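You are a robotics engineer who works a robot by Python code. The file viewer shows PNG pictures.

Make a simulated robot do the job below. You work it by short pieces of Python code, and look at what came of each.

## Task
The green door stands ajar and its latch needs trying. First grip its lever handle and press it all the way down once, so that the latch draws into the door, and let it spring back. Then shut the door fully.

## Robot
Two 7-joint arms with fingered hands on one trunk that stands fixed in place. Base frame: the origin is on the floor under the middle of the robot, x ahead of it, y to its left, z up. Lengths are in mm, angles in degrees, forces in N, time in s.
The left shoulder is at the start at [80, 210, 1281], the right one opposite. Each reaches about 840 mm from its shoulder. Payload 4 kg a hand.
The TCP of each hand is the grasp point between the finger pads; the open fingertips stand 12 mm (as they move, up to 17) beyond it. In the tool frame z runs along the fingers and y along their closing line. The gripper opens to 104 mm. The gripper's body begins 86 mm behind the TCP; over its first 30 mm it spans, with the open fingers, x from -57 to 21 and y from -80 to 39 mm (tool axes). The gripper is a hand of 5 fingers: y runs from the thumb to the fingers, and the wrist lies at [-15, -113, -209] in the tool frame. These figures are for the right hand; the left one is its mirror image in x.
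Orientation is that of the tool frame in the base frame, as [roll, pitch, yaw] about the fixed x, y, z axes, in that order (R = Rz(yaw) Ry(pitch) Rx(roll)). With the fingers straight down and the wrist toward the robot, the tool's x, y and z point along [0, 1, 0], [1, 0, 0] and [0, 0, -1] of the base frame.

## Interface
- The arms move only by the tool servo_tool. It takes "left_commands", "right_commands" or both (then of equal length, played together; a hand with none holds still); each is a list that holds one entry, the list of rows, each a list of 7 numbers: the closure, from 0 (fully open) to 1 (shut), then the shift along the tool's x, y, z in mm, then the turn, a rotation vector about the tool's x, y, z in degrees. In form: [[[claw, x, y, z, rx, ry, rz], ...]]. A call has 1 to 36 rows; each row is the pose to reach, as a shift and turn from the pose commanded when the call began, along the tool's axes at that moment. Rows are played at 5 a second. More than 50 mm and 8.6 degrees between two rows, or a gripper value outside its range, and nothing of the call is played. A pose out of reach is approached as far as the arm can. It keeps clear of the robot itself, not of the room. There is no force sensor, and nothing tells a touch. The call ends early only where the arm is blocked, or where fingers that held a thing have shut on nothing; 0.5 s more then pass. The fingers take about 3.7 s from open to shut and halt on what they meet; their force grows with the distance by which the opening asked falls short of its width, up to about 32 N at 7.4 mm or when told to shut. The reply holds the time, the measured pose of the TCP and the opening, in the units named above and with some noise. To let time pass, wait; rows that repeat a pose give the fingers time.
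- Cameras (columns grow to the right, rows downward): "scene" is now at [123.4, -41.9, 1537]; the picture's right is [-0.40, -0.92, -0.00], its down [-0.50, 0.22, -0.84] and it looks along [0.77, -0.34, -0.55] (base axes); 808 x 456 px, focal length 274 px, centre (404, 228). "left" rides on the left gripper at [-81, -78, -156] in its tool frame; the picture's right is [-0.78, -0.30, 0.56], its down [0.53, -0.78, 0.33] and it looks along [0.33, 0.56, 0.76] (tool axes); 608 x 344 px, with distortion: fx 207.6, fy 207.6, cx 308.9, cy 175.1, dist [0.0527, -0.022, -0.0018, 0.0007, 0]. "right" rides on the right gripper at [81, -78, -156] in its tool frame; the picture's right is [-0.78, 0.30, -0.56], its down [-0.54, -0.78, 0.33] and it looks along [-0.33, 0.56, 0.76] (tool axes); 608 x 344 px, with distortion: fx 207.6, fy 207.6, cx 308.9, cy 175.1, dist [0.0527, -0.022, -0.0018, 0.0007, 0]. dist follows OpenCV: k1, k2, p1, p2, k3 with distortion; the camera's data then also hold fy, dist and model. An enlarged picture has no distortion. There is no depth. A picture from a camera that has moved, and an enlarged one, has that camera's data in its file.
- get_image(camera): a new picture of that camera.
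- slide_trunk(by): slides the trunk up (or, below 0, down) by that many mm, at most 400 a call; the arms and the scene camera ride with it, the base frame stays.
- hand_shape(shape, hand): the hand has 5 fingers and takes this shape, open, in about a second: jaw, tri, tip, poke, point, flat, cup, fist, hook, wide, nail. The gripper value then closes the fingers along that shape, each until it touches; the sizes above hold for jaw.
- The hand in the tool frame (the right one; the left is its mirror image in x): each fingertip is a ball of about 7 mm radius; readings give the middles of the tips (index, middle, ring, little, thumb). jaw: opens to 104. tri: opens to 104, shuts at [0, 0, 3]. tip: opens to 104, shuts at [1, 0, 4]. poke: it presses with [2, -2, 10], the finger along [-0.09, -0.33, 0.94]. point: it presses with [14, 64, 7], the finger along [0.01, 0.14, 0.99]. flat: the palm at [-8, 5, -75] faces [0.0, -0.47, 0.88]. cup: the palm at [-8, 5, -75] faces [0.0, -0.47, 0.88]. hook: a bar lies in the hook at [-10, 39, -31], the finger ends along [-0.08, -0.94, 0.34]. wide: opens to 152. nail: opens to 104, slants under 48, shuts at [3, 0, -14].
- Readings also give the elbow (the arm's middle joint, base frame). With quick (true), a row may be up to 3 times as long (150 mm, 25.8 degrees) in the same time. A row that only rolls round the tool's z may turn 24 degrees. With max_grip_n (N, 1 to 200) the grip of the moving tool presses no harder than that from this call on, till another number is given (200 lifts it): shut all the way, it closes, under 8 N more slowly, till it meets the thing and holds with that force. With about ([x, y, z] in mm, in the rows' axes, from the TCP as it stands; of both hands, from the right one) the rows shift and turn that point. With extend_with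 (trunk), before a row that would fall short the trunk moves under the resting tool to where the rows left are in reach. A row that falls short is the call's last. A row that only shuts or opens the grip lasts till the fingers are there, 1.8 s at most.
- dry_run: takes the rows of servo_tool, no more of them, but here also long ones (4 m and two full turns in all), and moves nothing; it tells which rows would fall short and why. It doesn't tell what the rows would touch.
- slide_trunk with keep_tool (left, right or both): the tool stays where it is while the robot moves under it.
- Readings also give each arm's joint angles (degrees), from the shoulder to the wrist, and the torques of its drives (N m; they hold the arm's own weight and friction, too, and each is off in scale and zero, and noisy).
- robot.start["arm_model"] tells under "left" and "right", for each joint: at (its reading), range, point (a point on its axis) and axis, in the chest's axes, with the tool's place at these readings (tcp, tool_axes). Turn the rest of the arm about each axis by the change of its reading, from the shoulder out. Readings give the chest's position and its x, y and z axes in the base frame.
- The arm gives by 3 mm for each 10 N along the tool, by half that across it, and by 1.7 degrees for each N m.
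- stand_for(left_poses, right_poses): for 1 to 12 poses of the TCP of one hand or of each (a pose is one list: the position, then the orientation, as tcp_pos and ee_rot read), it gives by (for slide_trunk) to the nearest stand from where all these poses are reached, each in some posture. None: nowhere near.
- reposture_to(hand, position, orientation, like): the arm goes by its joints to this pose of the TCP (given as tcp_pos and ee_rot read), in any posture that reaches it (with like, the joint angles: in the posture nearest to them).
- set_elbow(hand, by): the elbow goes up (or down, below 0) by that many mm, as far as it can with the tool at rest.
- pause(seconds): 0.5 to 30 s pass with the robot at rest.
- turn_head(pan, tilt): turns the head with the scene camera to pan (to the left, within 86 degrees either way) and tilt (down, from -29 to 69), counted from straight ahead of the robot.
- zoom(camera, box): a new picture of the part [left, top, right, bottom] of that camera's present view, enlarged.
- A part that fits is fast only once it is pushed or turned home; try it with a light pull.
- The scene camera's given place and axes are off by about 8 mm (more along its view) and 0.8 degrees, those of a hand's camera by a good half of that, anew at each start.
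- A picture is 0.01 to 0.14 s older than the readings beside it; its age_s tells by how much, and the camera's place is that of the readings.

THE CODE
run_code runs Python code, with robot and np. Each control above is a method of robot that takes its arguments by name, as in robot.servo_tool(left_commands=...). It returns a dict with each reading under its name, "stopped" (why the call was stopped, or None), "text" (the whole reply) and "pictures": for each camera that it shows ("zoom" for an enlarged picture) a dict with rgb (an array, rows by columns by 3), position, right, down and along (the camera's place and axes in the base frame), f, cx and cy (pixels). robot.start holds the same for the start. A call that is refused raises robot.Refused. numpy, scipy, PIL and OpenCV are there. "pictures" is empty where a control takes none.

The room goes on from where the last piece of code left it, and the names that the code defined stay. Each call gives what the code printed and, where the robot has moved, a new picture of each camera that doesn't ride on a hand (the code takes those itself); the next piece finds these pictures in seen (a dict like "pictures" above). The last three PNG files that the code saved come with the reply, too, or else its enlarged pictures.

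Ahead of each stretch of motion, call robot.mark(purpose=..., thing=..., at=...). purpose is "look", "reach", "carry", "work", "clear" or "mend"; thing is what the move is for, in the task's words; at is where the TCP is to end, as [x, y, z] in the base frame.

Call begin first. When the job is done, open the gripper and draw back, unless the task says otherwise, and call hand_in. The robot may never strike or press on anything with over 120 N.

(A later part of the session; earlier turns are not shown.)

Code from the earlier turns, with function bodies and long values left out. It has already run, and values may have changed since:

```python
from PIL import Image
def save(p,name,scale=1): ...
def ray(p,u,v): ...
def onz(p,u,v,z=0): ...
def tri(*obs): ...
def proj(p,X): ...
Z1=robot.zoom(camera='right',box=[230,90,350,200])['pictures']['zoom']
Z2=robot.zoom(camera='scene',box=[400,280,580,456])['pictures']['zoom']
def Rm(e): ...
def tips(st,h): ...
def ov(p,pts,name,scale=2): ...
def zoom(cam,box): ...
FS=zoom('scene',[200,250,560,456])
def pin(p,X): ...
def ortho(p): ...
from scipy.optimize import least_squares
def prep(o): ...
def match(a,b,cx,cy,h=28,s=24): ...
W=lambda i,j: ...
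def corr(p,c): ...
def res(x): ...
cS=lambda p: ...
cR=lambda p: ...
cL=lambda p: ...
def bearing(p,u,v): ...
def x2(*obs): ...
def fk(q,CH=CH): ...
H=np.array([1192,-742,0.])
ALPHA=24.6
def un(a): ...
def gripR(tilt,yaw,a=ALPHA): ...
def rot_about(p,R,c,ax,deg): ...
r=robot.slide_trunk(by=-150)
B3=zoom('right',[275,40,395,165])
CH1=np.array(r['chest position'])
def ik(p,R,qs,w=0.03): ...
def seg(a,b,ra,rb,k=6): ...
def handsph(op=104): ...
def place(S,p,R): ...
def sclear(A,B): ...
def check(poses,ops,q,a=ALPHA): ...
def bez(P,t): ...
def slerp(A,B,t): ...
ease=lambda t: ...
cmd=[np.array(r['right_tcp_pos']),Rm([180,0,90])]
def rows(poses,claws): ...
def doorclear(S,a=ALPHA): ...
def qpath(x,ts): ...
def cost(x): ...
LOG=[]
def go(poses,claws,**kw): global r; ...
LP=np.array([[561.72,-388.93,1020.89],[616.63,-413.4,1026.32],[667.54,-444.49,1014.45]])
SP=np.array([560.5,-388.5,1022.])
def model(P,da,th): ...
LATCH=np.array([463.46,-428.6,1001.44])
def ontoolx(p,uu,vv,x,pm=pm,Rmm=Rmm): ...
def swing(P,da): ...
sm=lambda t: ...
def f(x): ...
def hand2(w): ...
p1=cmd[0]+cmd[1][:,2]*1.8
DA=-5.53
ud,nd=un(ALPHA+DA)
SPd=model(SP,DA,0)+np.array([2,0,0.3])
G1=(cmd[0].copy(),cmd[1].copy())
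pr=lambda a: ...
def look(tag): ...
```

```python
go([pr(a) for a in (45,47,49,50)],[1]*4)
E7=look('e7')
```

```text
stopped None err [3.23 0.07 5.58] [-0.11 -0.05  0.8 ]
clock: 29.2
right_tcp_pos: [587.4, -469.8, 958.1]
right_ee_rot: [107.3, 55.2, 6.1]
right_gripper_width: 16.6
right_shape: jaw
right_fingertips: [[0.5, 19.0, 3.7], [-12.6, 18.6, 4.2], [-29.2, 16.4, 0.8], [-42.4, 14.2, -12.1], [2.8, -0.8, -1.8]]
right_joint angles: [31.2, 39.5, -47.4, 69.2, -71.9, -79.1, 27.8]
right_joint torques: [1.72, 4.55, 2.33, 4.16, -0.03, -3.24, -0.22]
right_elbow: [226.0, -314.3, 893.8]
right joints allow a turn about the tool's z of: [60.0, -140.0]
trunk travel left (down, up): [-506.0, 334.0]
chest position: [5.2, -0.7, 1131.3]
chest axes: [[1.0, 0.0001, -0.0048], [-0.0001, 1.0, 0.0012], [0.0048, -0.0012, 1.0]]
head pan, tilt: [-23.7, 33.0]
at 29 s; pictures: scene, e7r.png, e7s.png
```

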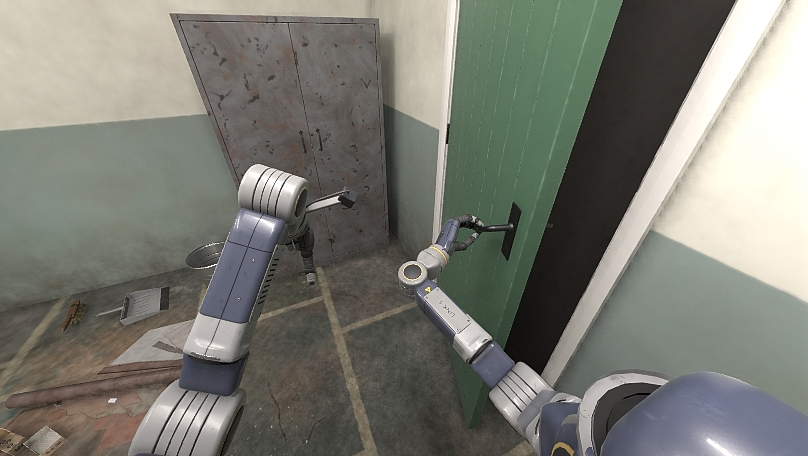

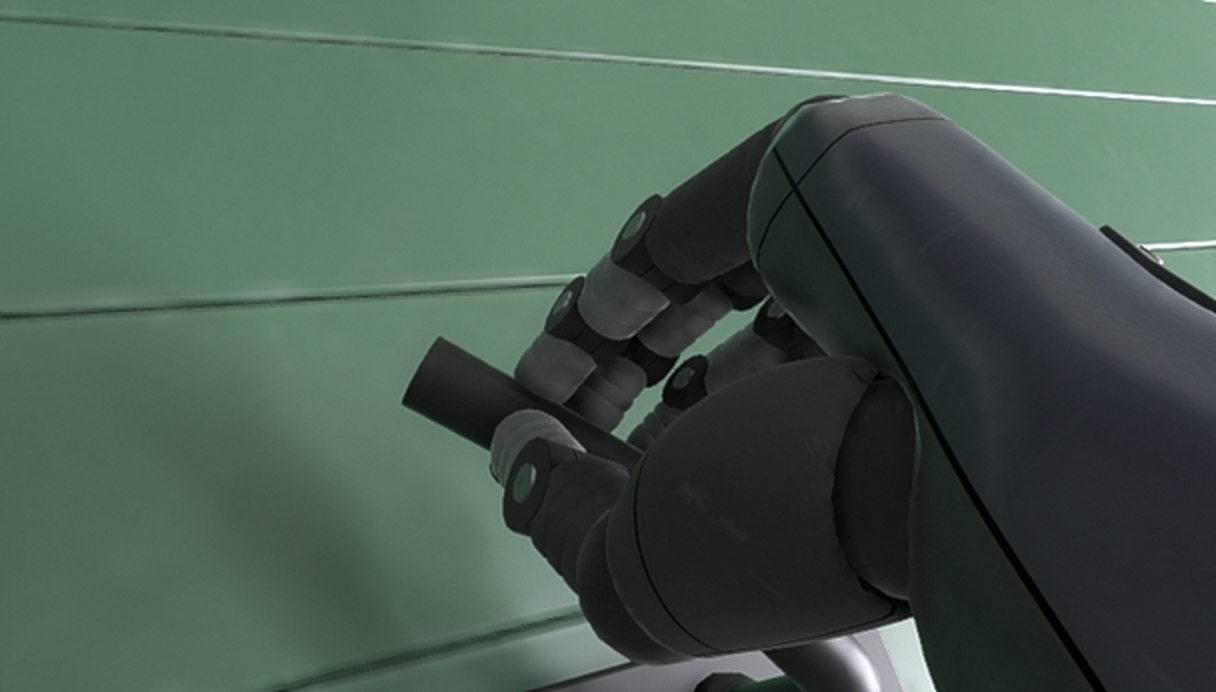

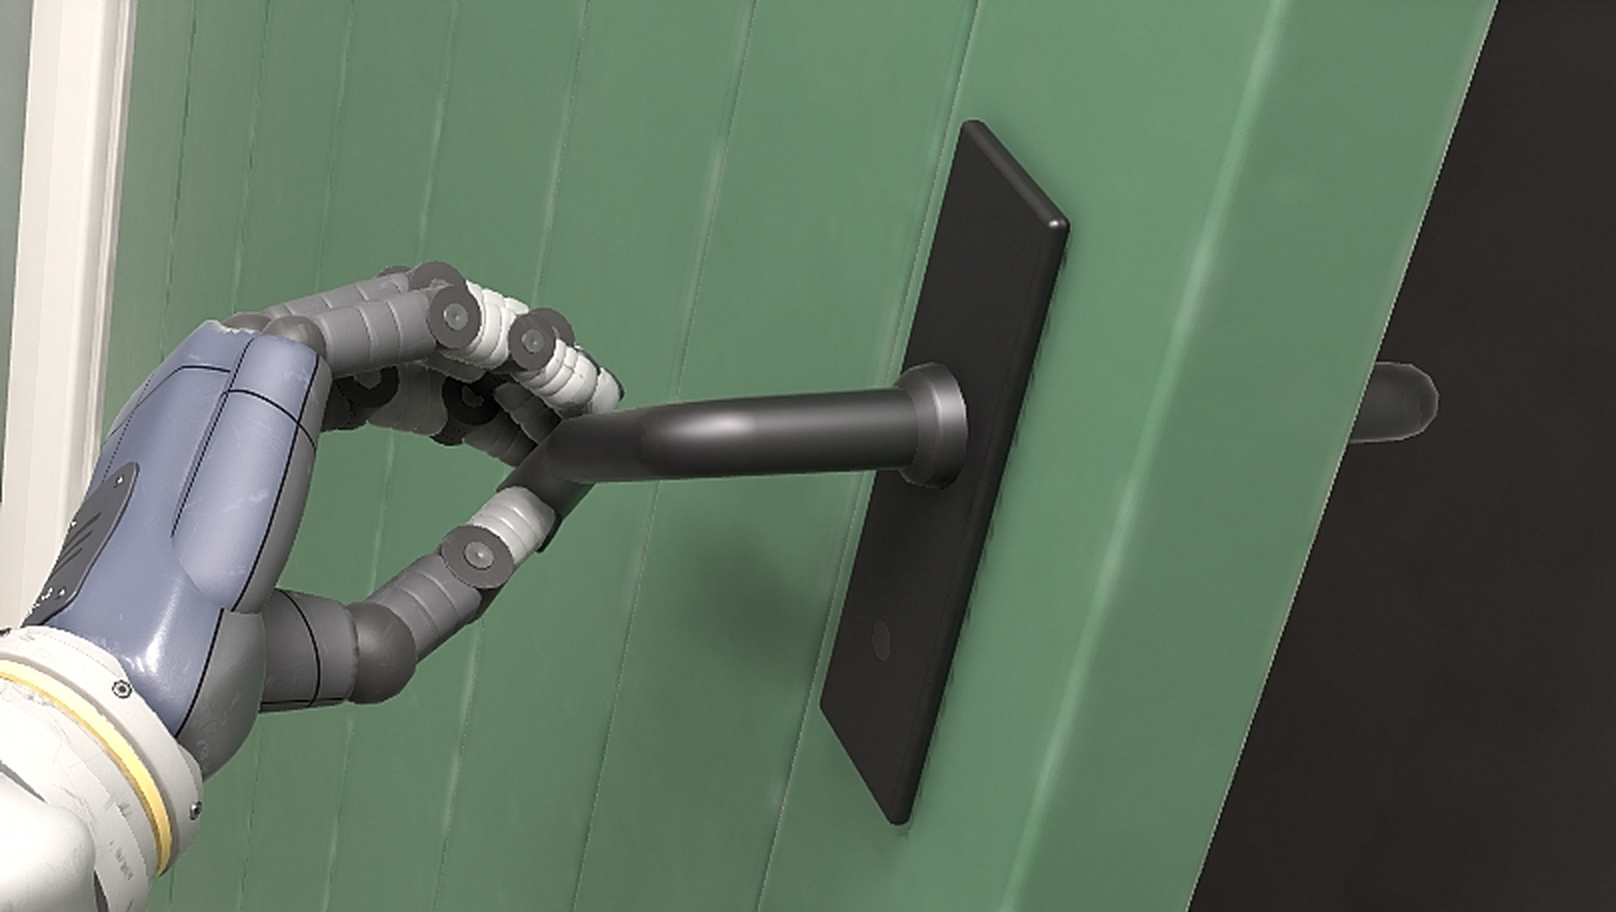

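```python
angs=(48,44,39,33,27,21,15,10,6,2.5,0.8,0)
cl=[1,1,1,0.9,0.85,0.80,0.75,0.70,0.66,0.62,0.62,0.62]
poses=[(pr(a)[0]-nd*min(4.5,1.2*(i+1)),pr(a)[1]) for i,a in enumerate(angs)]
robot.mark(purpose='work',thing='lever handle: let it spring back',at=[float(v) for v in poses[-1][0]])
go(poses,cl)
E8=look('e8')
```

```text
stopped None err [-1.49  1.94 -0.49] [-0.29  0.01  0.29]
clock: 32.5
right_tcp_pos: [612.8, -483.1, 1019.9]
right_ee_rot: [88.5, 7.5, -5.0]
right_gripper_width: 40.8
right_shape: jaw
right_fingertips: [[5.3, 27.0, 3.7], [-11.2, 27.1, 4.1], [-27.3, 27.8, 1.7], [-43.4, 29.1, -11.8], [0.4, -28.9, 3.1]]
right_joint angles: [19.3, 55.8, -47.7, 30.6, -88.6, -99.1, 88.3]
right_joint torques: [0.2, 13.79, 1.33, 4.24, -0.9, -0.27, -0.04]
right_elbow: [302.0, -305.1, 950.2]
right joints allow a turn about the tool's z of: [10.0, -180.0]
trunk travel left (down, up): [-506.0, 334.0]
chest position: [4.3, -1.4, 1131.7]
chest axes: [[1.0, 0.0, -0.0034], [0.0, 1.0, 0.001], [0.0034, -0.001, 1.0]]
head pan, tilt: [-23.7, 33.0]
at 33 s; pictures: scene, e8r.png, e8s.png
```

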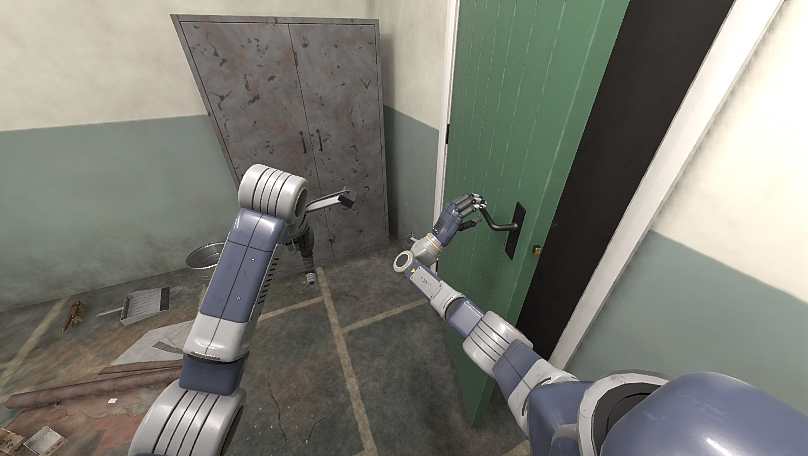

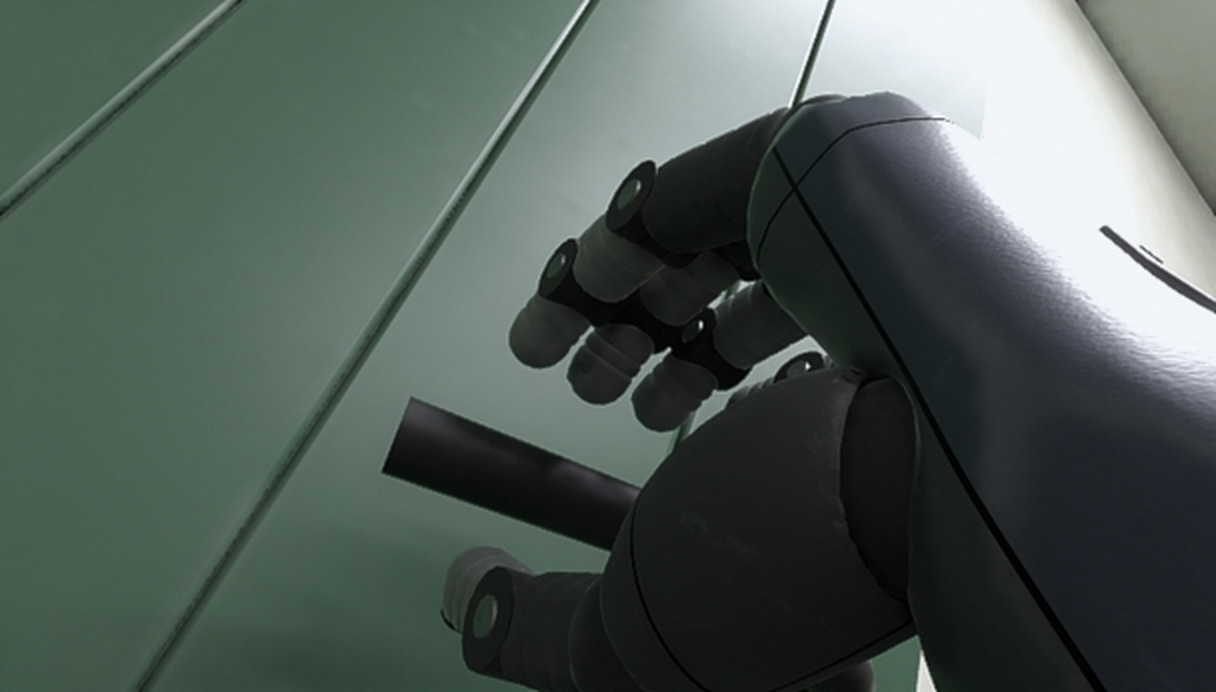

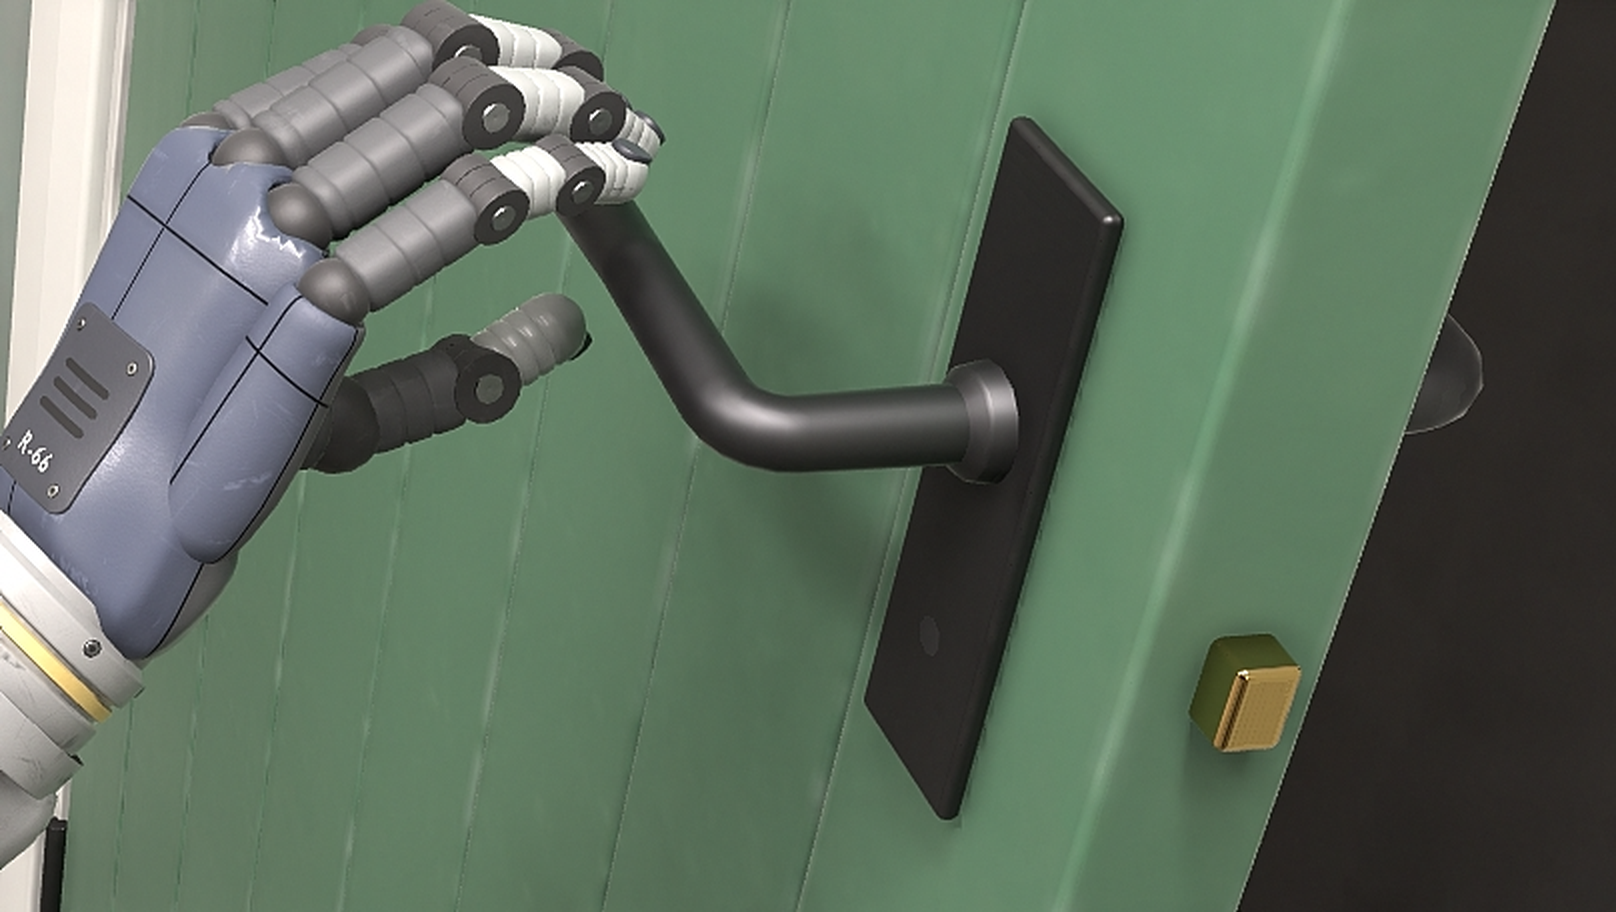

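```python
es=cS(E8[1])
DA=least_squares(lambda x:[(pin(es,model(LATCH,x[0],0))[0]*2-[1261,709])[0]],[-5]).x[0];print('door angle',ALPHA+DA)
ud,nd=un(ALPHA+DA)
tp=cmd[0]+np.array(r['right_fingertips'])@cmd[1].T;gap=((tp-H)@nd-7+2);print('gaps',gap)
g=gap.min();A0=ALPHA+DA;B0=(cmd[0].copy(),cmd[1].copy())
rad=np.linalg.norm((B0[0]-H)[:2])
def push(s_):
    P=(B0[0]-nd*min(s_,g),B0[1]);return swing(P,-np.degrees(max(0,s_-g)/rad))
s_at=lambda a:g+np.radians(A0-a)*rad
steps=np.array([4,8,10,10,9,7,6,6,7,9,11,13,14,14,14,14,14,13,12,11,9,8,6,5,4,3,2],float)
ss=np.cumsum(steps);print(ss[-1],s_at(1.2));ss*=s_at(1.2)/ss[-1]
poses=[push(x) for x in ss]
M=model(LP,DA,0);print('lever in tool at touch',(M-push(g)[0])@B0[1])
d=robot.dry_run(right_commands=rows(poses+[push(s_at(-1.5))],[0.62]*(len(ss)+1)))['text'];print(d)
assert d.startswith('every row')
robot.mark(purpose='work',thing='green door: push it fully shut',at=[float(v) for v in push(s_at(-0.3))[0]])
go(poses,[0.62]*len(ss))
H1=zoom('scene',[500,170,660,290]);save(H1,'h1.png',2)
H2=robot.get_image(camera='right')['pictures']['right'];save(H2,'h2.png',2)
```

```text
door angle 17.93190022830497
gaps [60.49 56.51 55.38 65.1  57.25]
243.0 240.0236774675298
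lever in tool at touch [[-78.04  -8.39 -66.49]
 [-20.48   4.41 -53.62]
 [ 36.82  -0.42 -33.82]]
every row is in reach
right fingertips at the last pose, as now bent (base frame): [[572.0, -747.0, 1046.0], [556.0, -751.0, 1048.0], [540.0, -752.0, 1051.0], [521.0, -743.0, 1054.0], [559.0, -750.0, 992.0]]
stopped None err [-1.41  0.01 -1.79] [ 0.28  0.14 -0.42]
clock: 38.5
right_tcp_pos: [562.2, -717.6, 1018.6]
right_ee_rot: [89.1, 7.6, 11.1]
right_gripper_width: 41.1
right_shape: jaw
right_fingertips: [[5.3, 27.0, 3.7], [-11.2, 27.1, 4.1], [-26.8, 26.8, 0.1], [-43.4, 29.1, -11.8], [0.4, -28.9, 3.1]]
right_joint angles: [53.0, 55.1, -55.5, 35.8, -95.7, -67.2, 116.6]
right_joint torques: [0.81, 14.71, 2.43, 4.42, -0.55, -0.67, -0.18]
right_elbow: [211.3, -411.6, 954.0]
right joints allow a turn about the tool's z of: [30.0, -50.0]
trunk travel left (down, up): [-506.0, 334.0]
chest position: [3.8, -1.8, 1131.7]
chest axes: [[1.0, 0.0001, -0.003], [-0.0001, 1.0, 0.0014], [0.003, -0.0014, 1.0]]
head pan, tilt: [-23.7, 33.0]
at 38 s; pictures: scene, h1.png, h2.png
```

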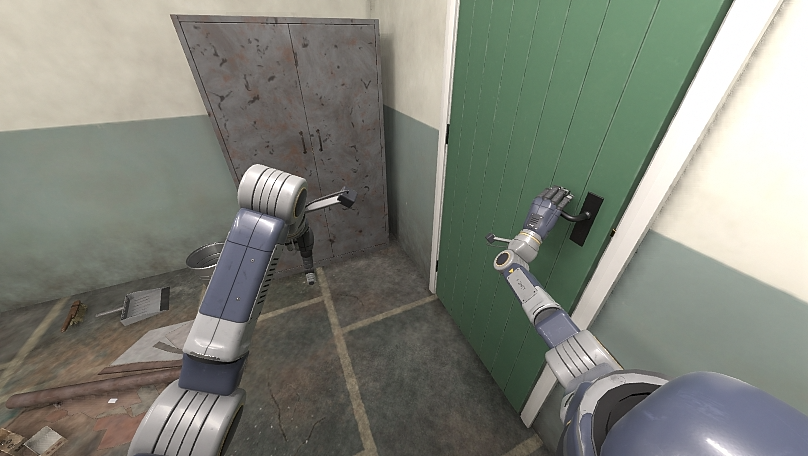

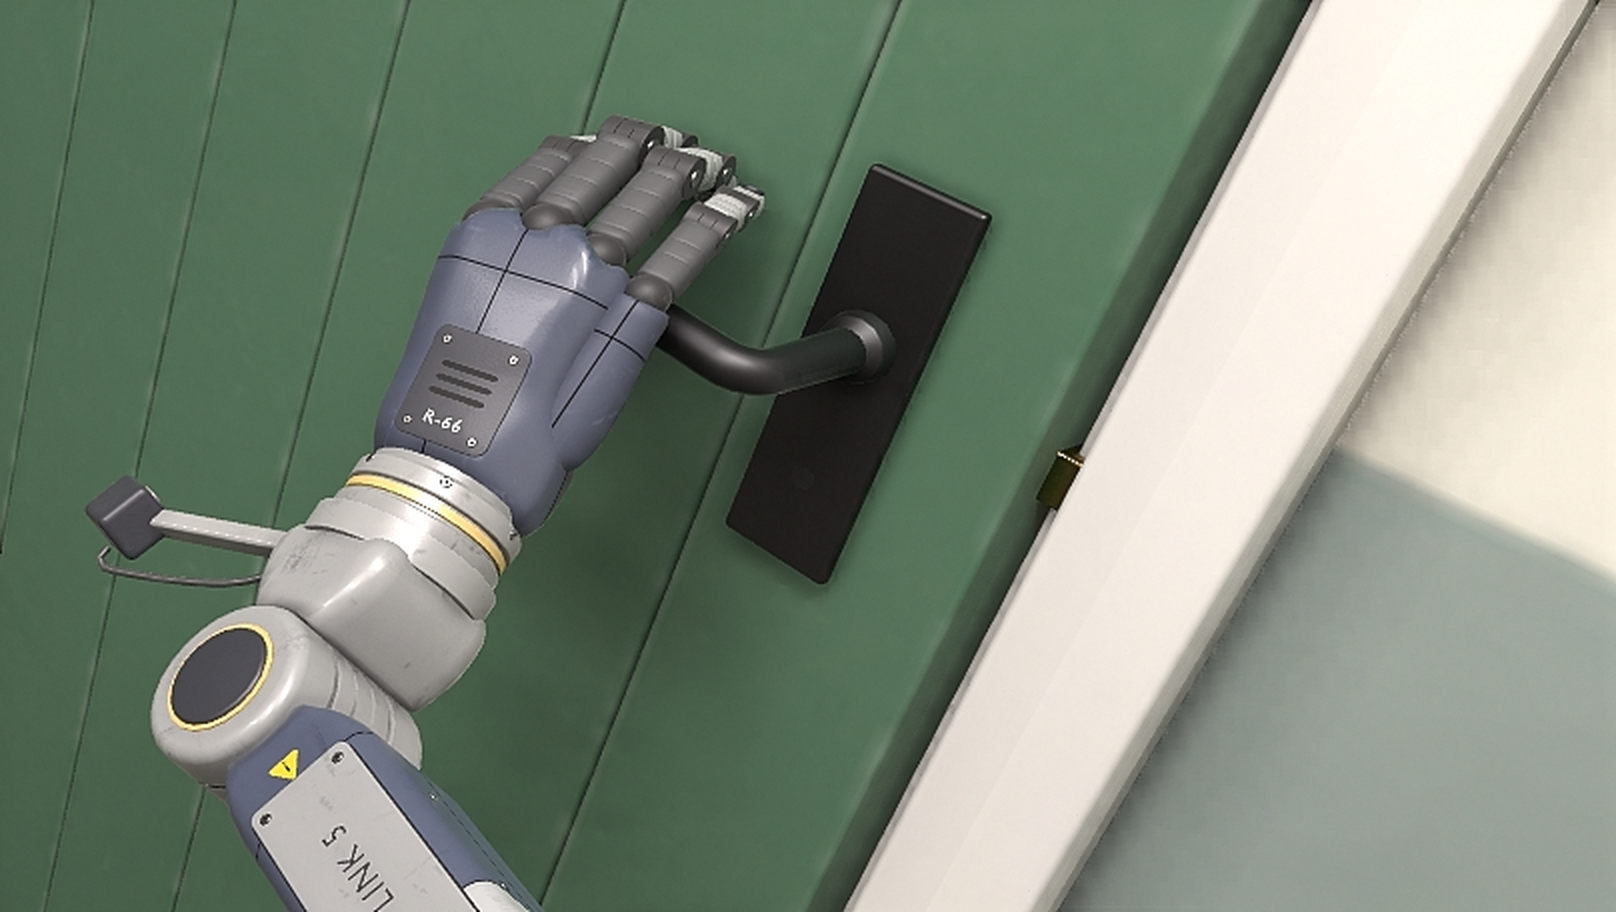

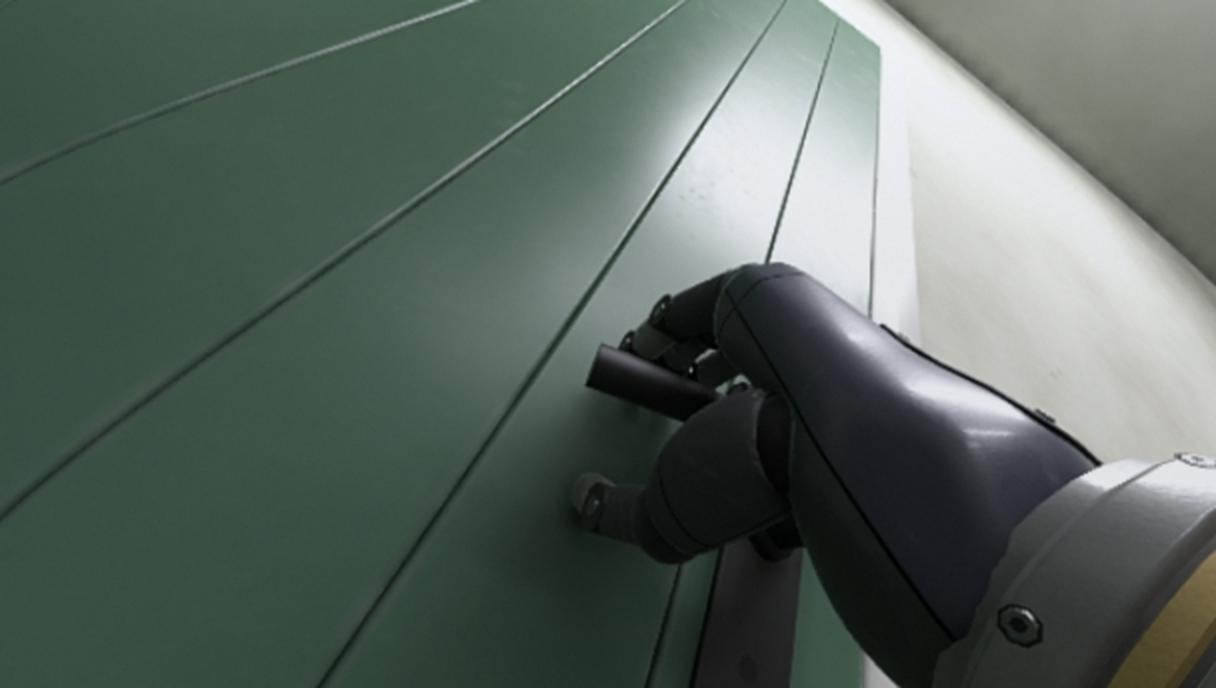

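```python
s0=ss[-1]
go([push(s0+x) for x in (3,7,11,14,17,20,22)],[0.62]*7)
H3=zoom('scene',[500,170,660,290]);save(H3,'h3.png',2)
H4=zoom('scene',[480,350,580,440]);save(H4,'h4.png',2)
```

```text
stopped None err [ 2.56 18.68  4.01] [-1.33  0.08 -0.4 ]
clock: 40.4
right_tcp_pos: [565.7, -720.8, 1024.4]
right_ee_rot: [87.5, 7.9, 12.9]
right_gripper_width: 33.9
right_shape: jaw
right_fingertips: [[6.1, 24.0, 4.2], [-11.5, 21.0, 1.8], [-27.7, 23.3, -2.5], [-43.4, 29.1, -11.8], [1.2, -15.0, 1.0]]
right_joint angles: [53.0, 56.7, -56.9, 32.0, -97.4, -66.6, 121.6]
right_joint torques: [11.48, 17.12, 6.86, -1.47, 2.31, 1.05, -0.18]
right_elbow: [211.7, -414.6, 958.5]
right joints allow a turn about the tool's z of: [20.0, -50.0]
trunk travel left (down, up): [-506.0, 334.0]
chest position: [2.4, 3.9, 1130.2]
chest axes: [[1.0, 0.0004, -0.0022], [-0.0004, 1.0, -0.0037], [0.0022, 0.0037, 1.0]]
head pan, tilt: [-23.7, 33.0]
at 40 s; pictures: scene, h3.png, h4.png
```

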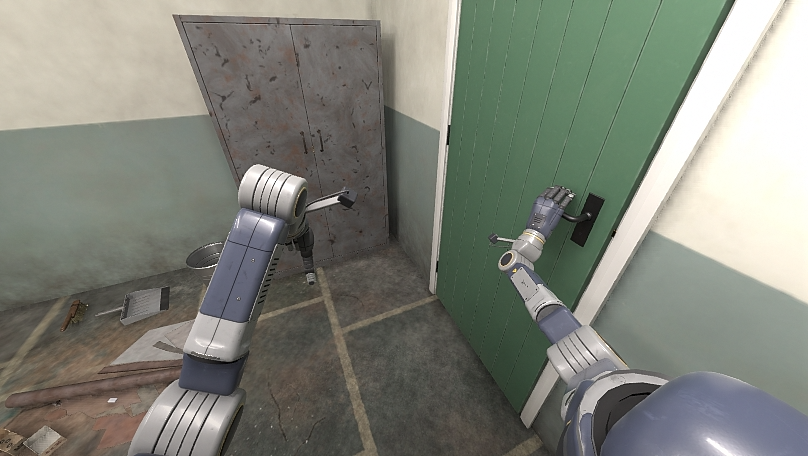

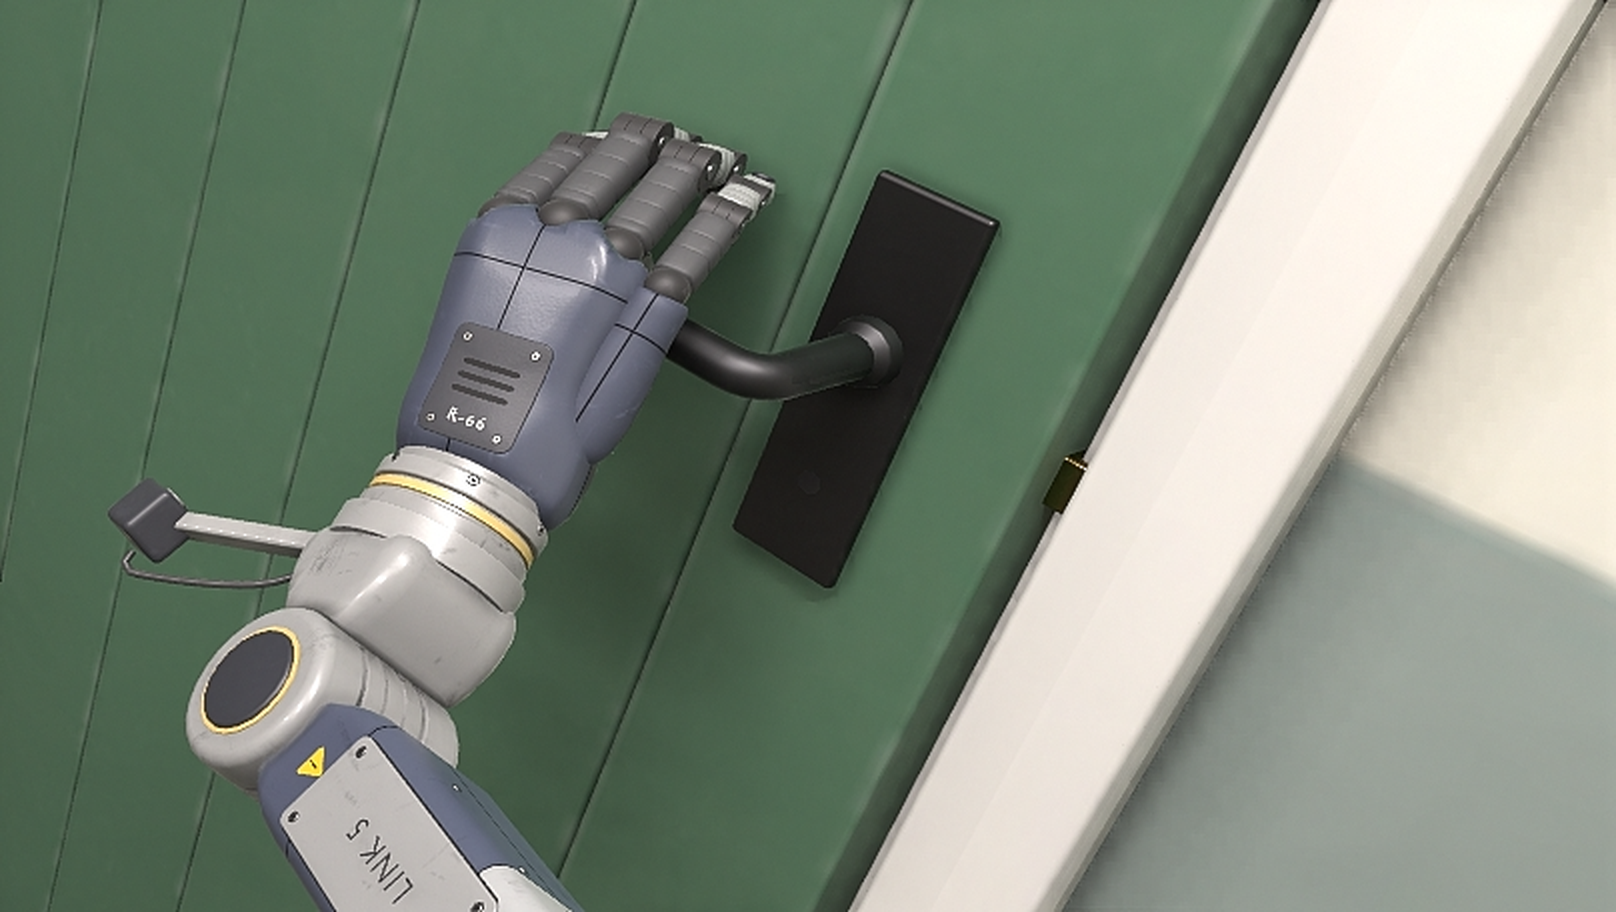

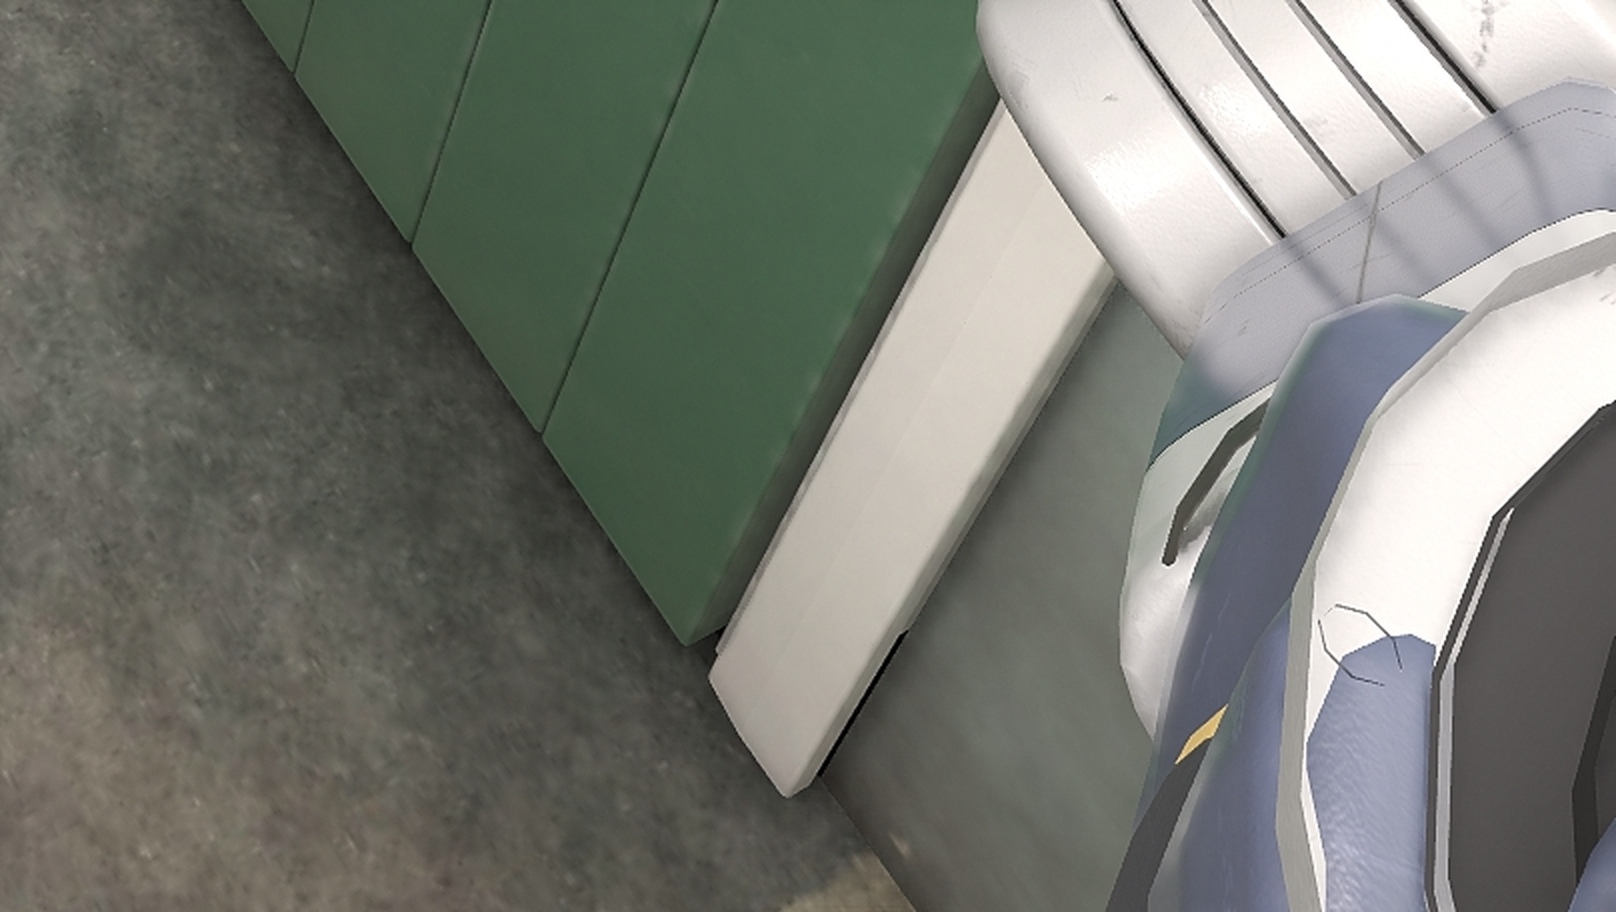

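```python
H5=zoom('scene',[405,255,475,331]);save(H5,'h5.png',2)
H6=zoom('scene',[370,225,570,456])
xs=np.arange(250,1500,0.8); ys=np.arange(-880,-650,0.8)
GX,GY=np.meshgrid(xs,ys); G=np.stack([GX.ravel(),GY.ravel(),0*GX.ravel()],1)
ims=[]
for P in (cS(H6),cS(FS),cS(Z2)):
    o=ortho(P).copy()
    for y in(-760,-740,-720):
        j=int((y+880)/0.8);o[j,::6]=(255,0,0)
    ims.append(o)
Image.fromarray(np.vstack(ims)).save('o2.png')
h4=cS(H4)
for nm,uv,z in(('door corner',(686,646),8),('groove1',(541,434),8),('groove2',(410,243),8),('g3',(295,72),8),('casing in',(709,679),0),('casing out',(785,797),0),('wall',(820,777),0),('wall2',(915,910),0)):
    print(nm,onz(h4,uv[0]/2,uv[1]/2,z))
H7=zoom('right',[380,0,500,110]);save(H7,'h7.png',2)
```

```text
door corner [ 411.61 -732.95    8.  ]
groove1 [ 508.68 -735.09    8.  ]
groove2 [ 606.77 -737.09    8.  ]
g3 [ 704.14 -740.18    8.  ]
casing in [ 399.07 -736.85    0.  ]
casing out [ 351.06 -733.91    0.  ]
wall [ 350.53 -753.35   -0.  ]
wall2 [ 297.96 -753.15    0.  ]
at 40 s; pictures: h5.png, o2.png, h7.png
```

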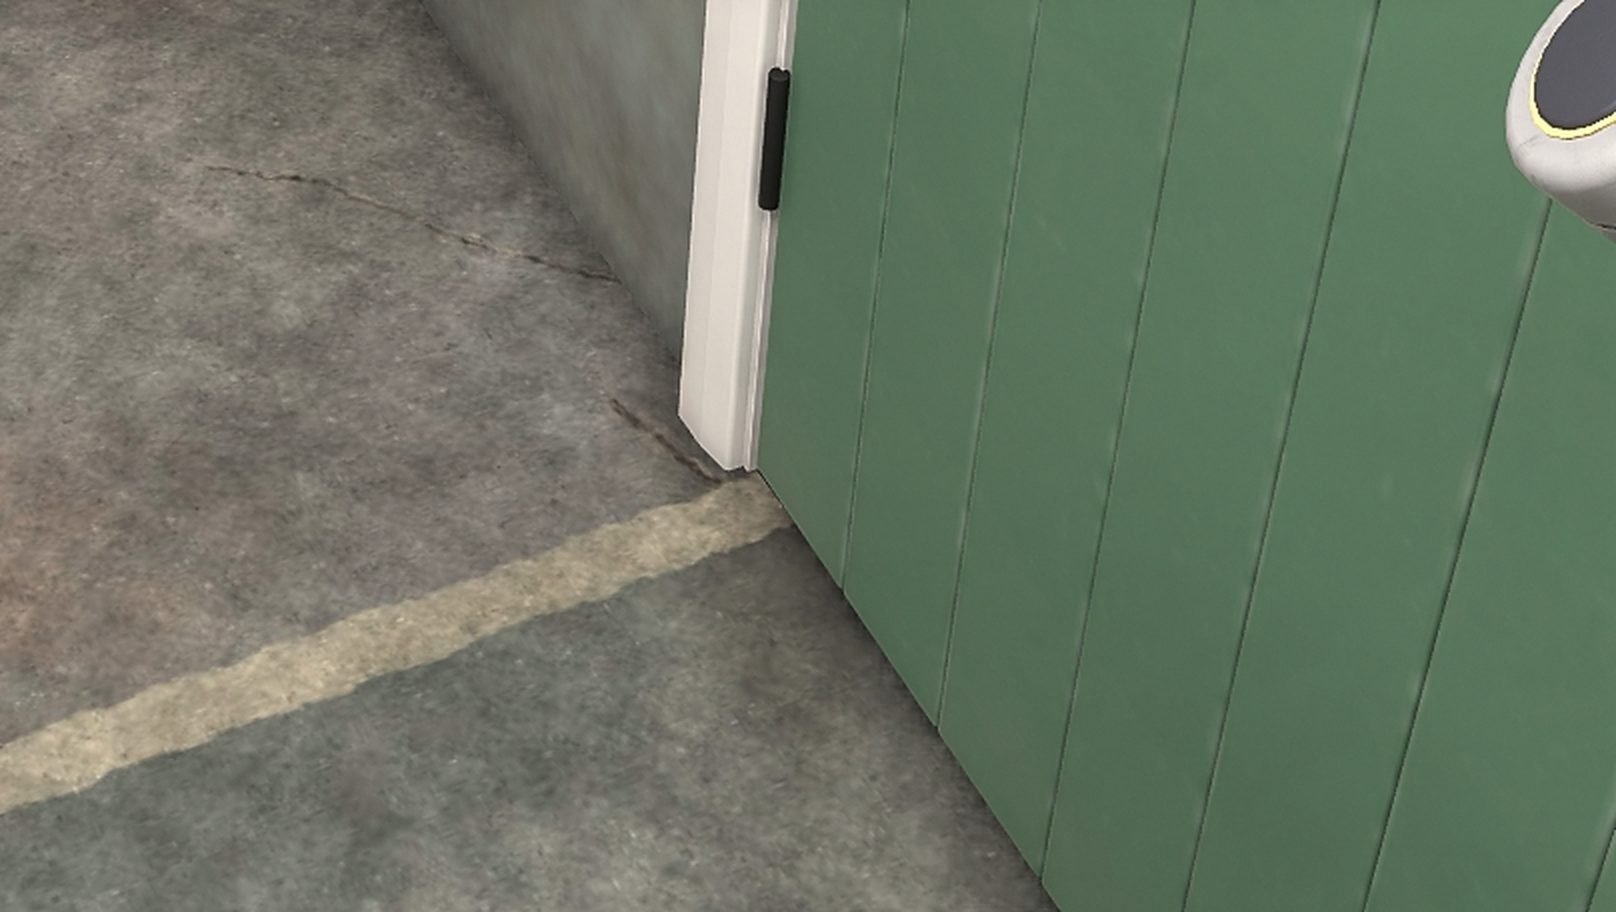

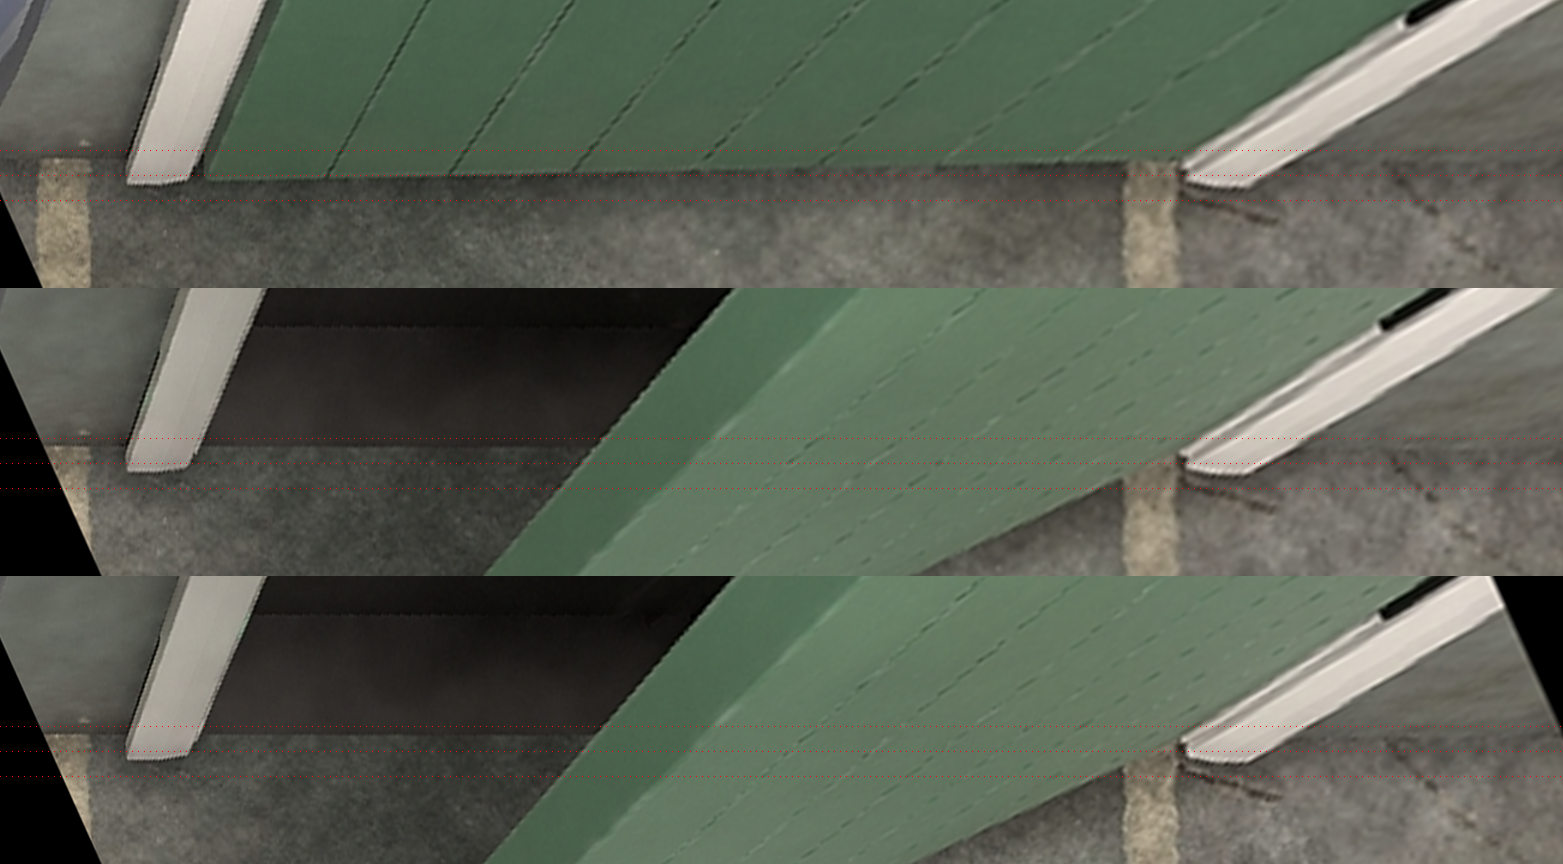

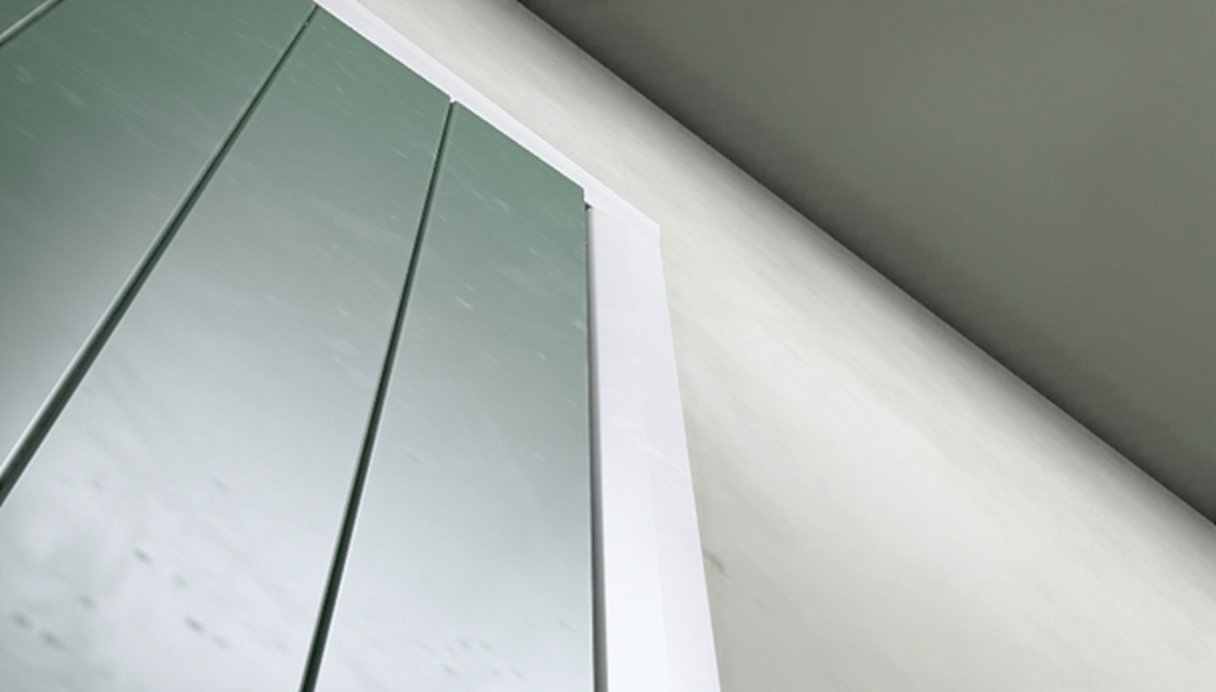

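```python
def force(ra,rb):
    q=np.array(rb['right_joint angles']);p0,R0_,_=fk(q,CH1);J=[]
    for i in range(7):
        dq=q.copy();dq[i]+=0.1;J.append((fk(dq,CH1)[0]-p0)/1000/np.radians(0.1))
    J=np.array(J);dt=np.array(rb['right_joint torques'])-ra['right_joint torques']
    F=np.linalg.lstsq(J,dt,rcond=None)[0];return F,J@F-dt
print(force(LOG[-2][2],LOG[-1][2]))
H8=zoom('scene',[575,195,651,271])
im=Image.fromarray(np.clip((np.asarray(H8['rgb'])/255.)**0.6*255,0,255).astype(np.uint8)).crop((344,178,464,288)).resize((960,880),Image.BICUBIC);im.save('h8.png')
def crop(P,b,s=10): return np.asarray(Image.fromarray(np.clip((np.asarray(P['rgb'])/255.)**0.6*255,0,255).astype(np.uint8)).crop(b).resize(((b[2]-b[0])*s,(b[3]-b[1])*s),Image.BICUBIC))
Image.fromarray(np.hstack([crop(H1,(495,205,565,275)),crop(H3,(498,207,568,277))])).save('h9.png')
Image.fromarray(np.hstack([crop(B3,(155,237,225,307)),crop(Z1,(145,240,215,310))])).save('h10.png')
```

```text
(array([  5.89, -27.88,  -0.41]), array([-0.27,  0.08,  0.16, -0.32,  0.02, -0.22, -0.29]))
at 40 s; pictures: h8.png, h9.png, h10.png
```

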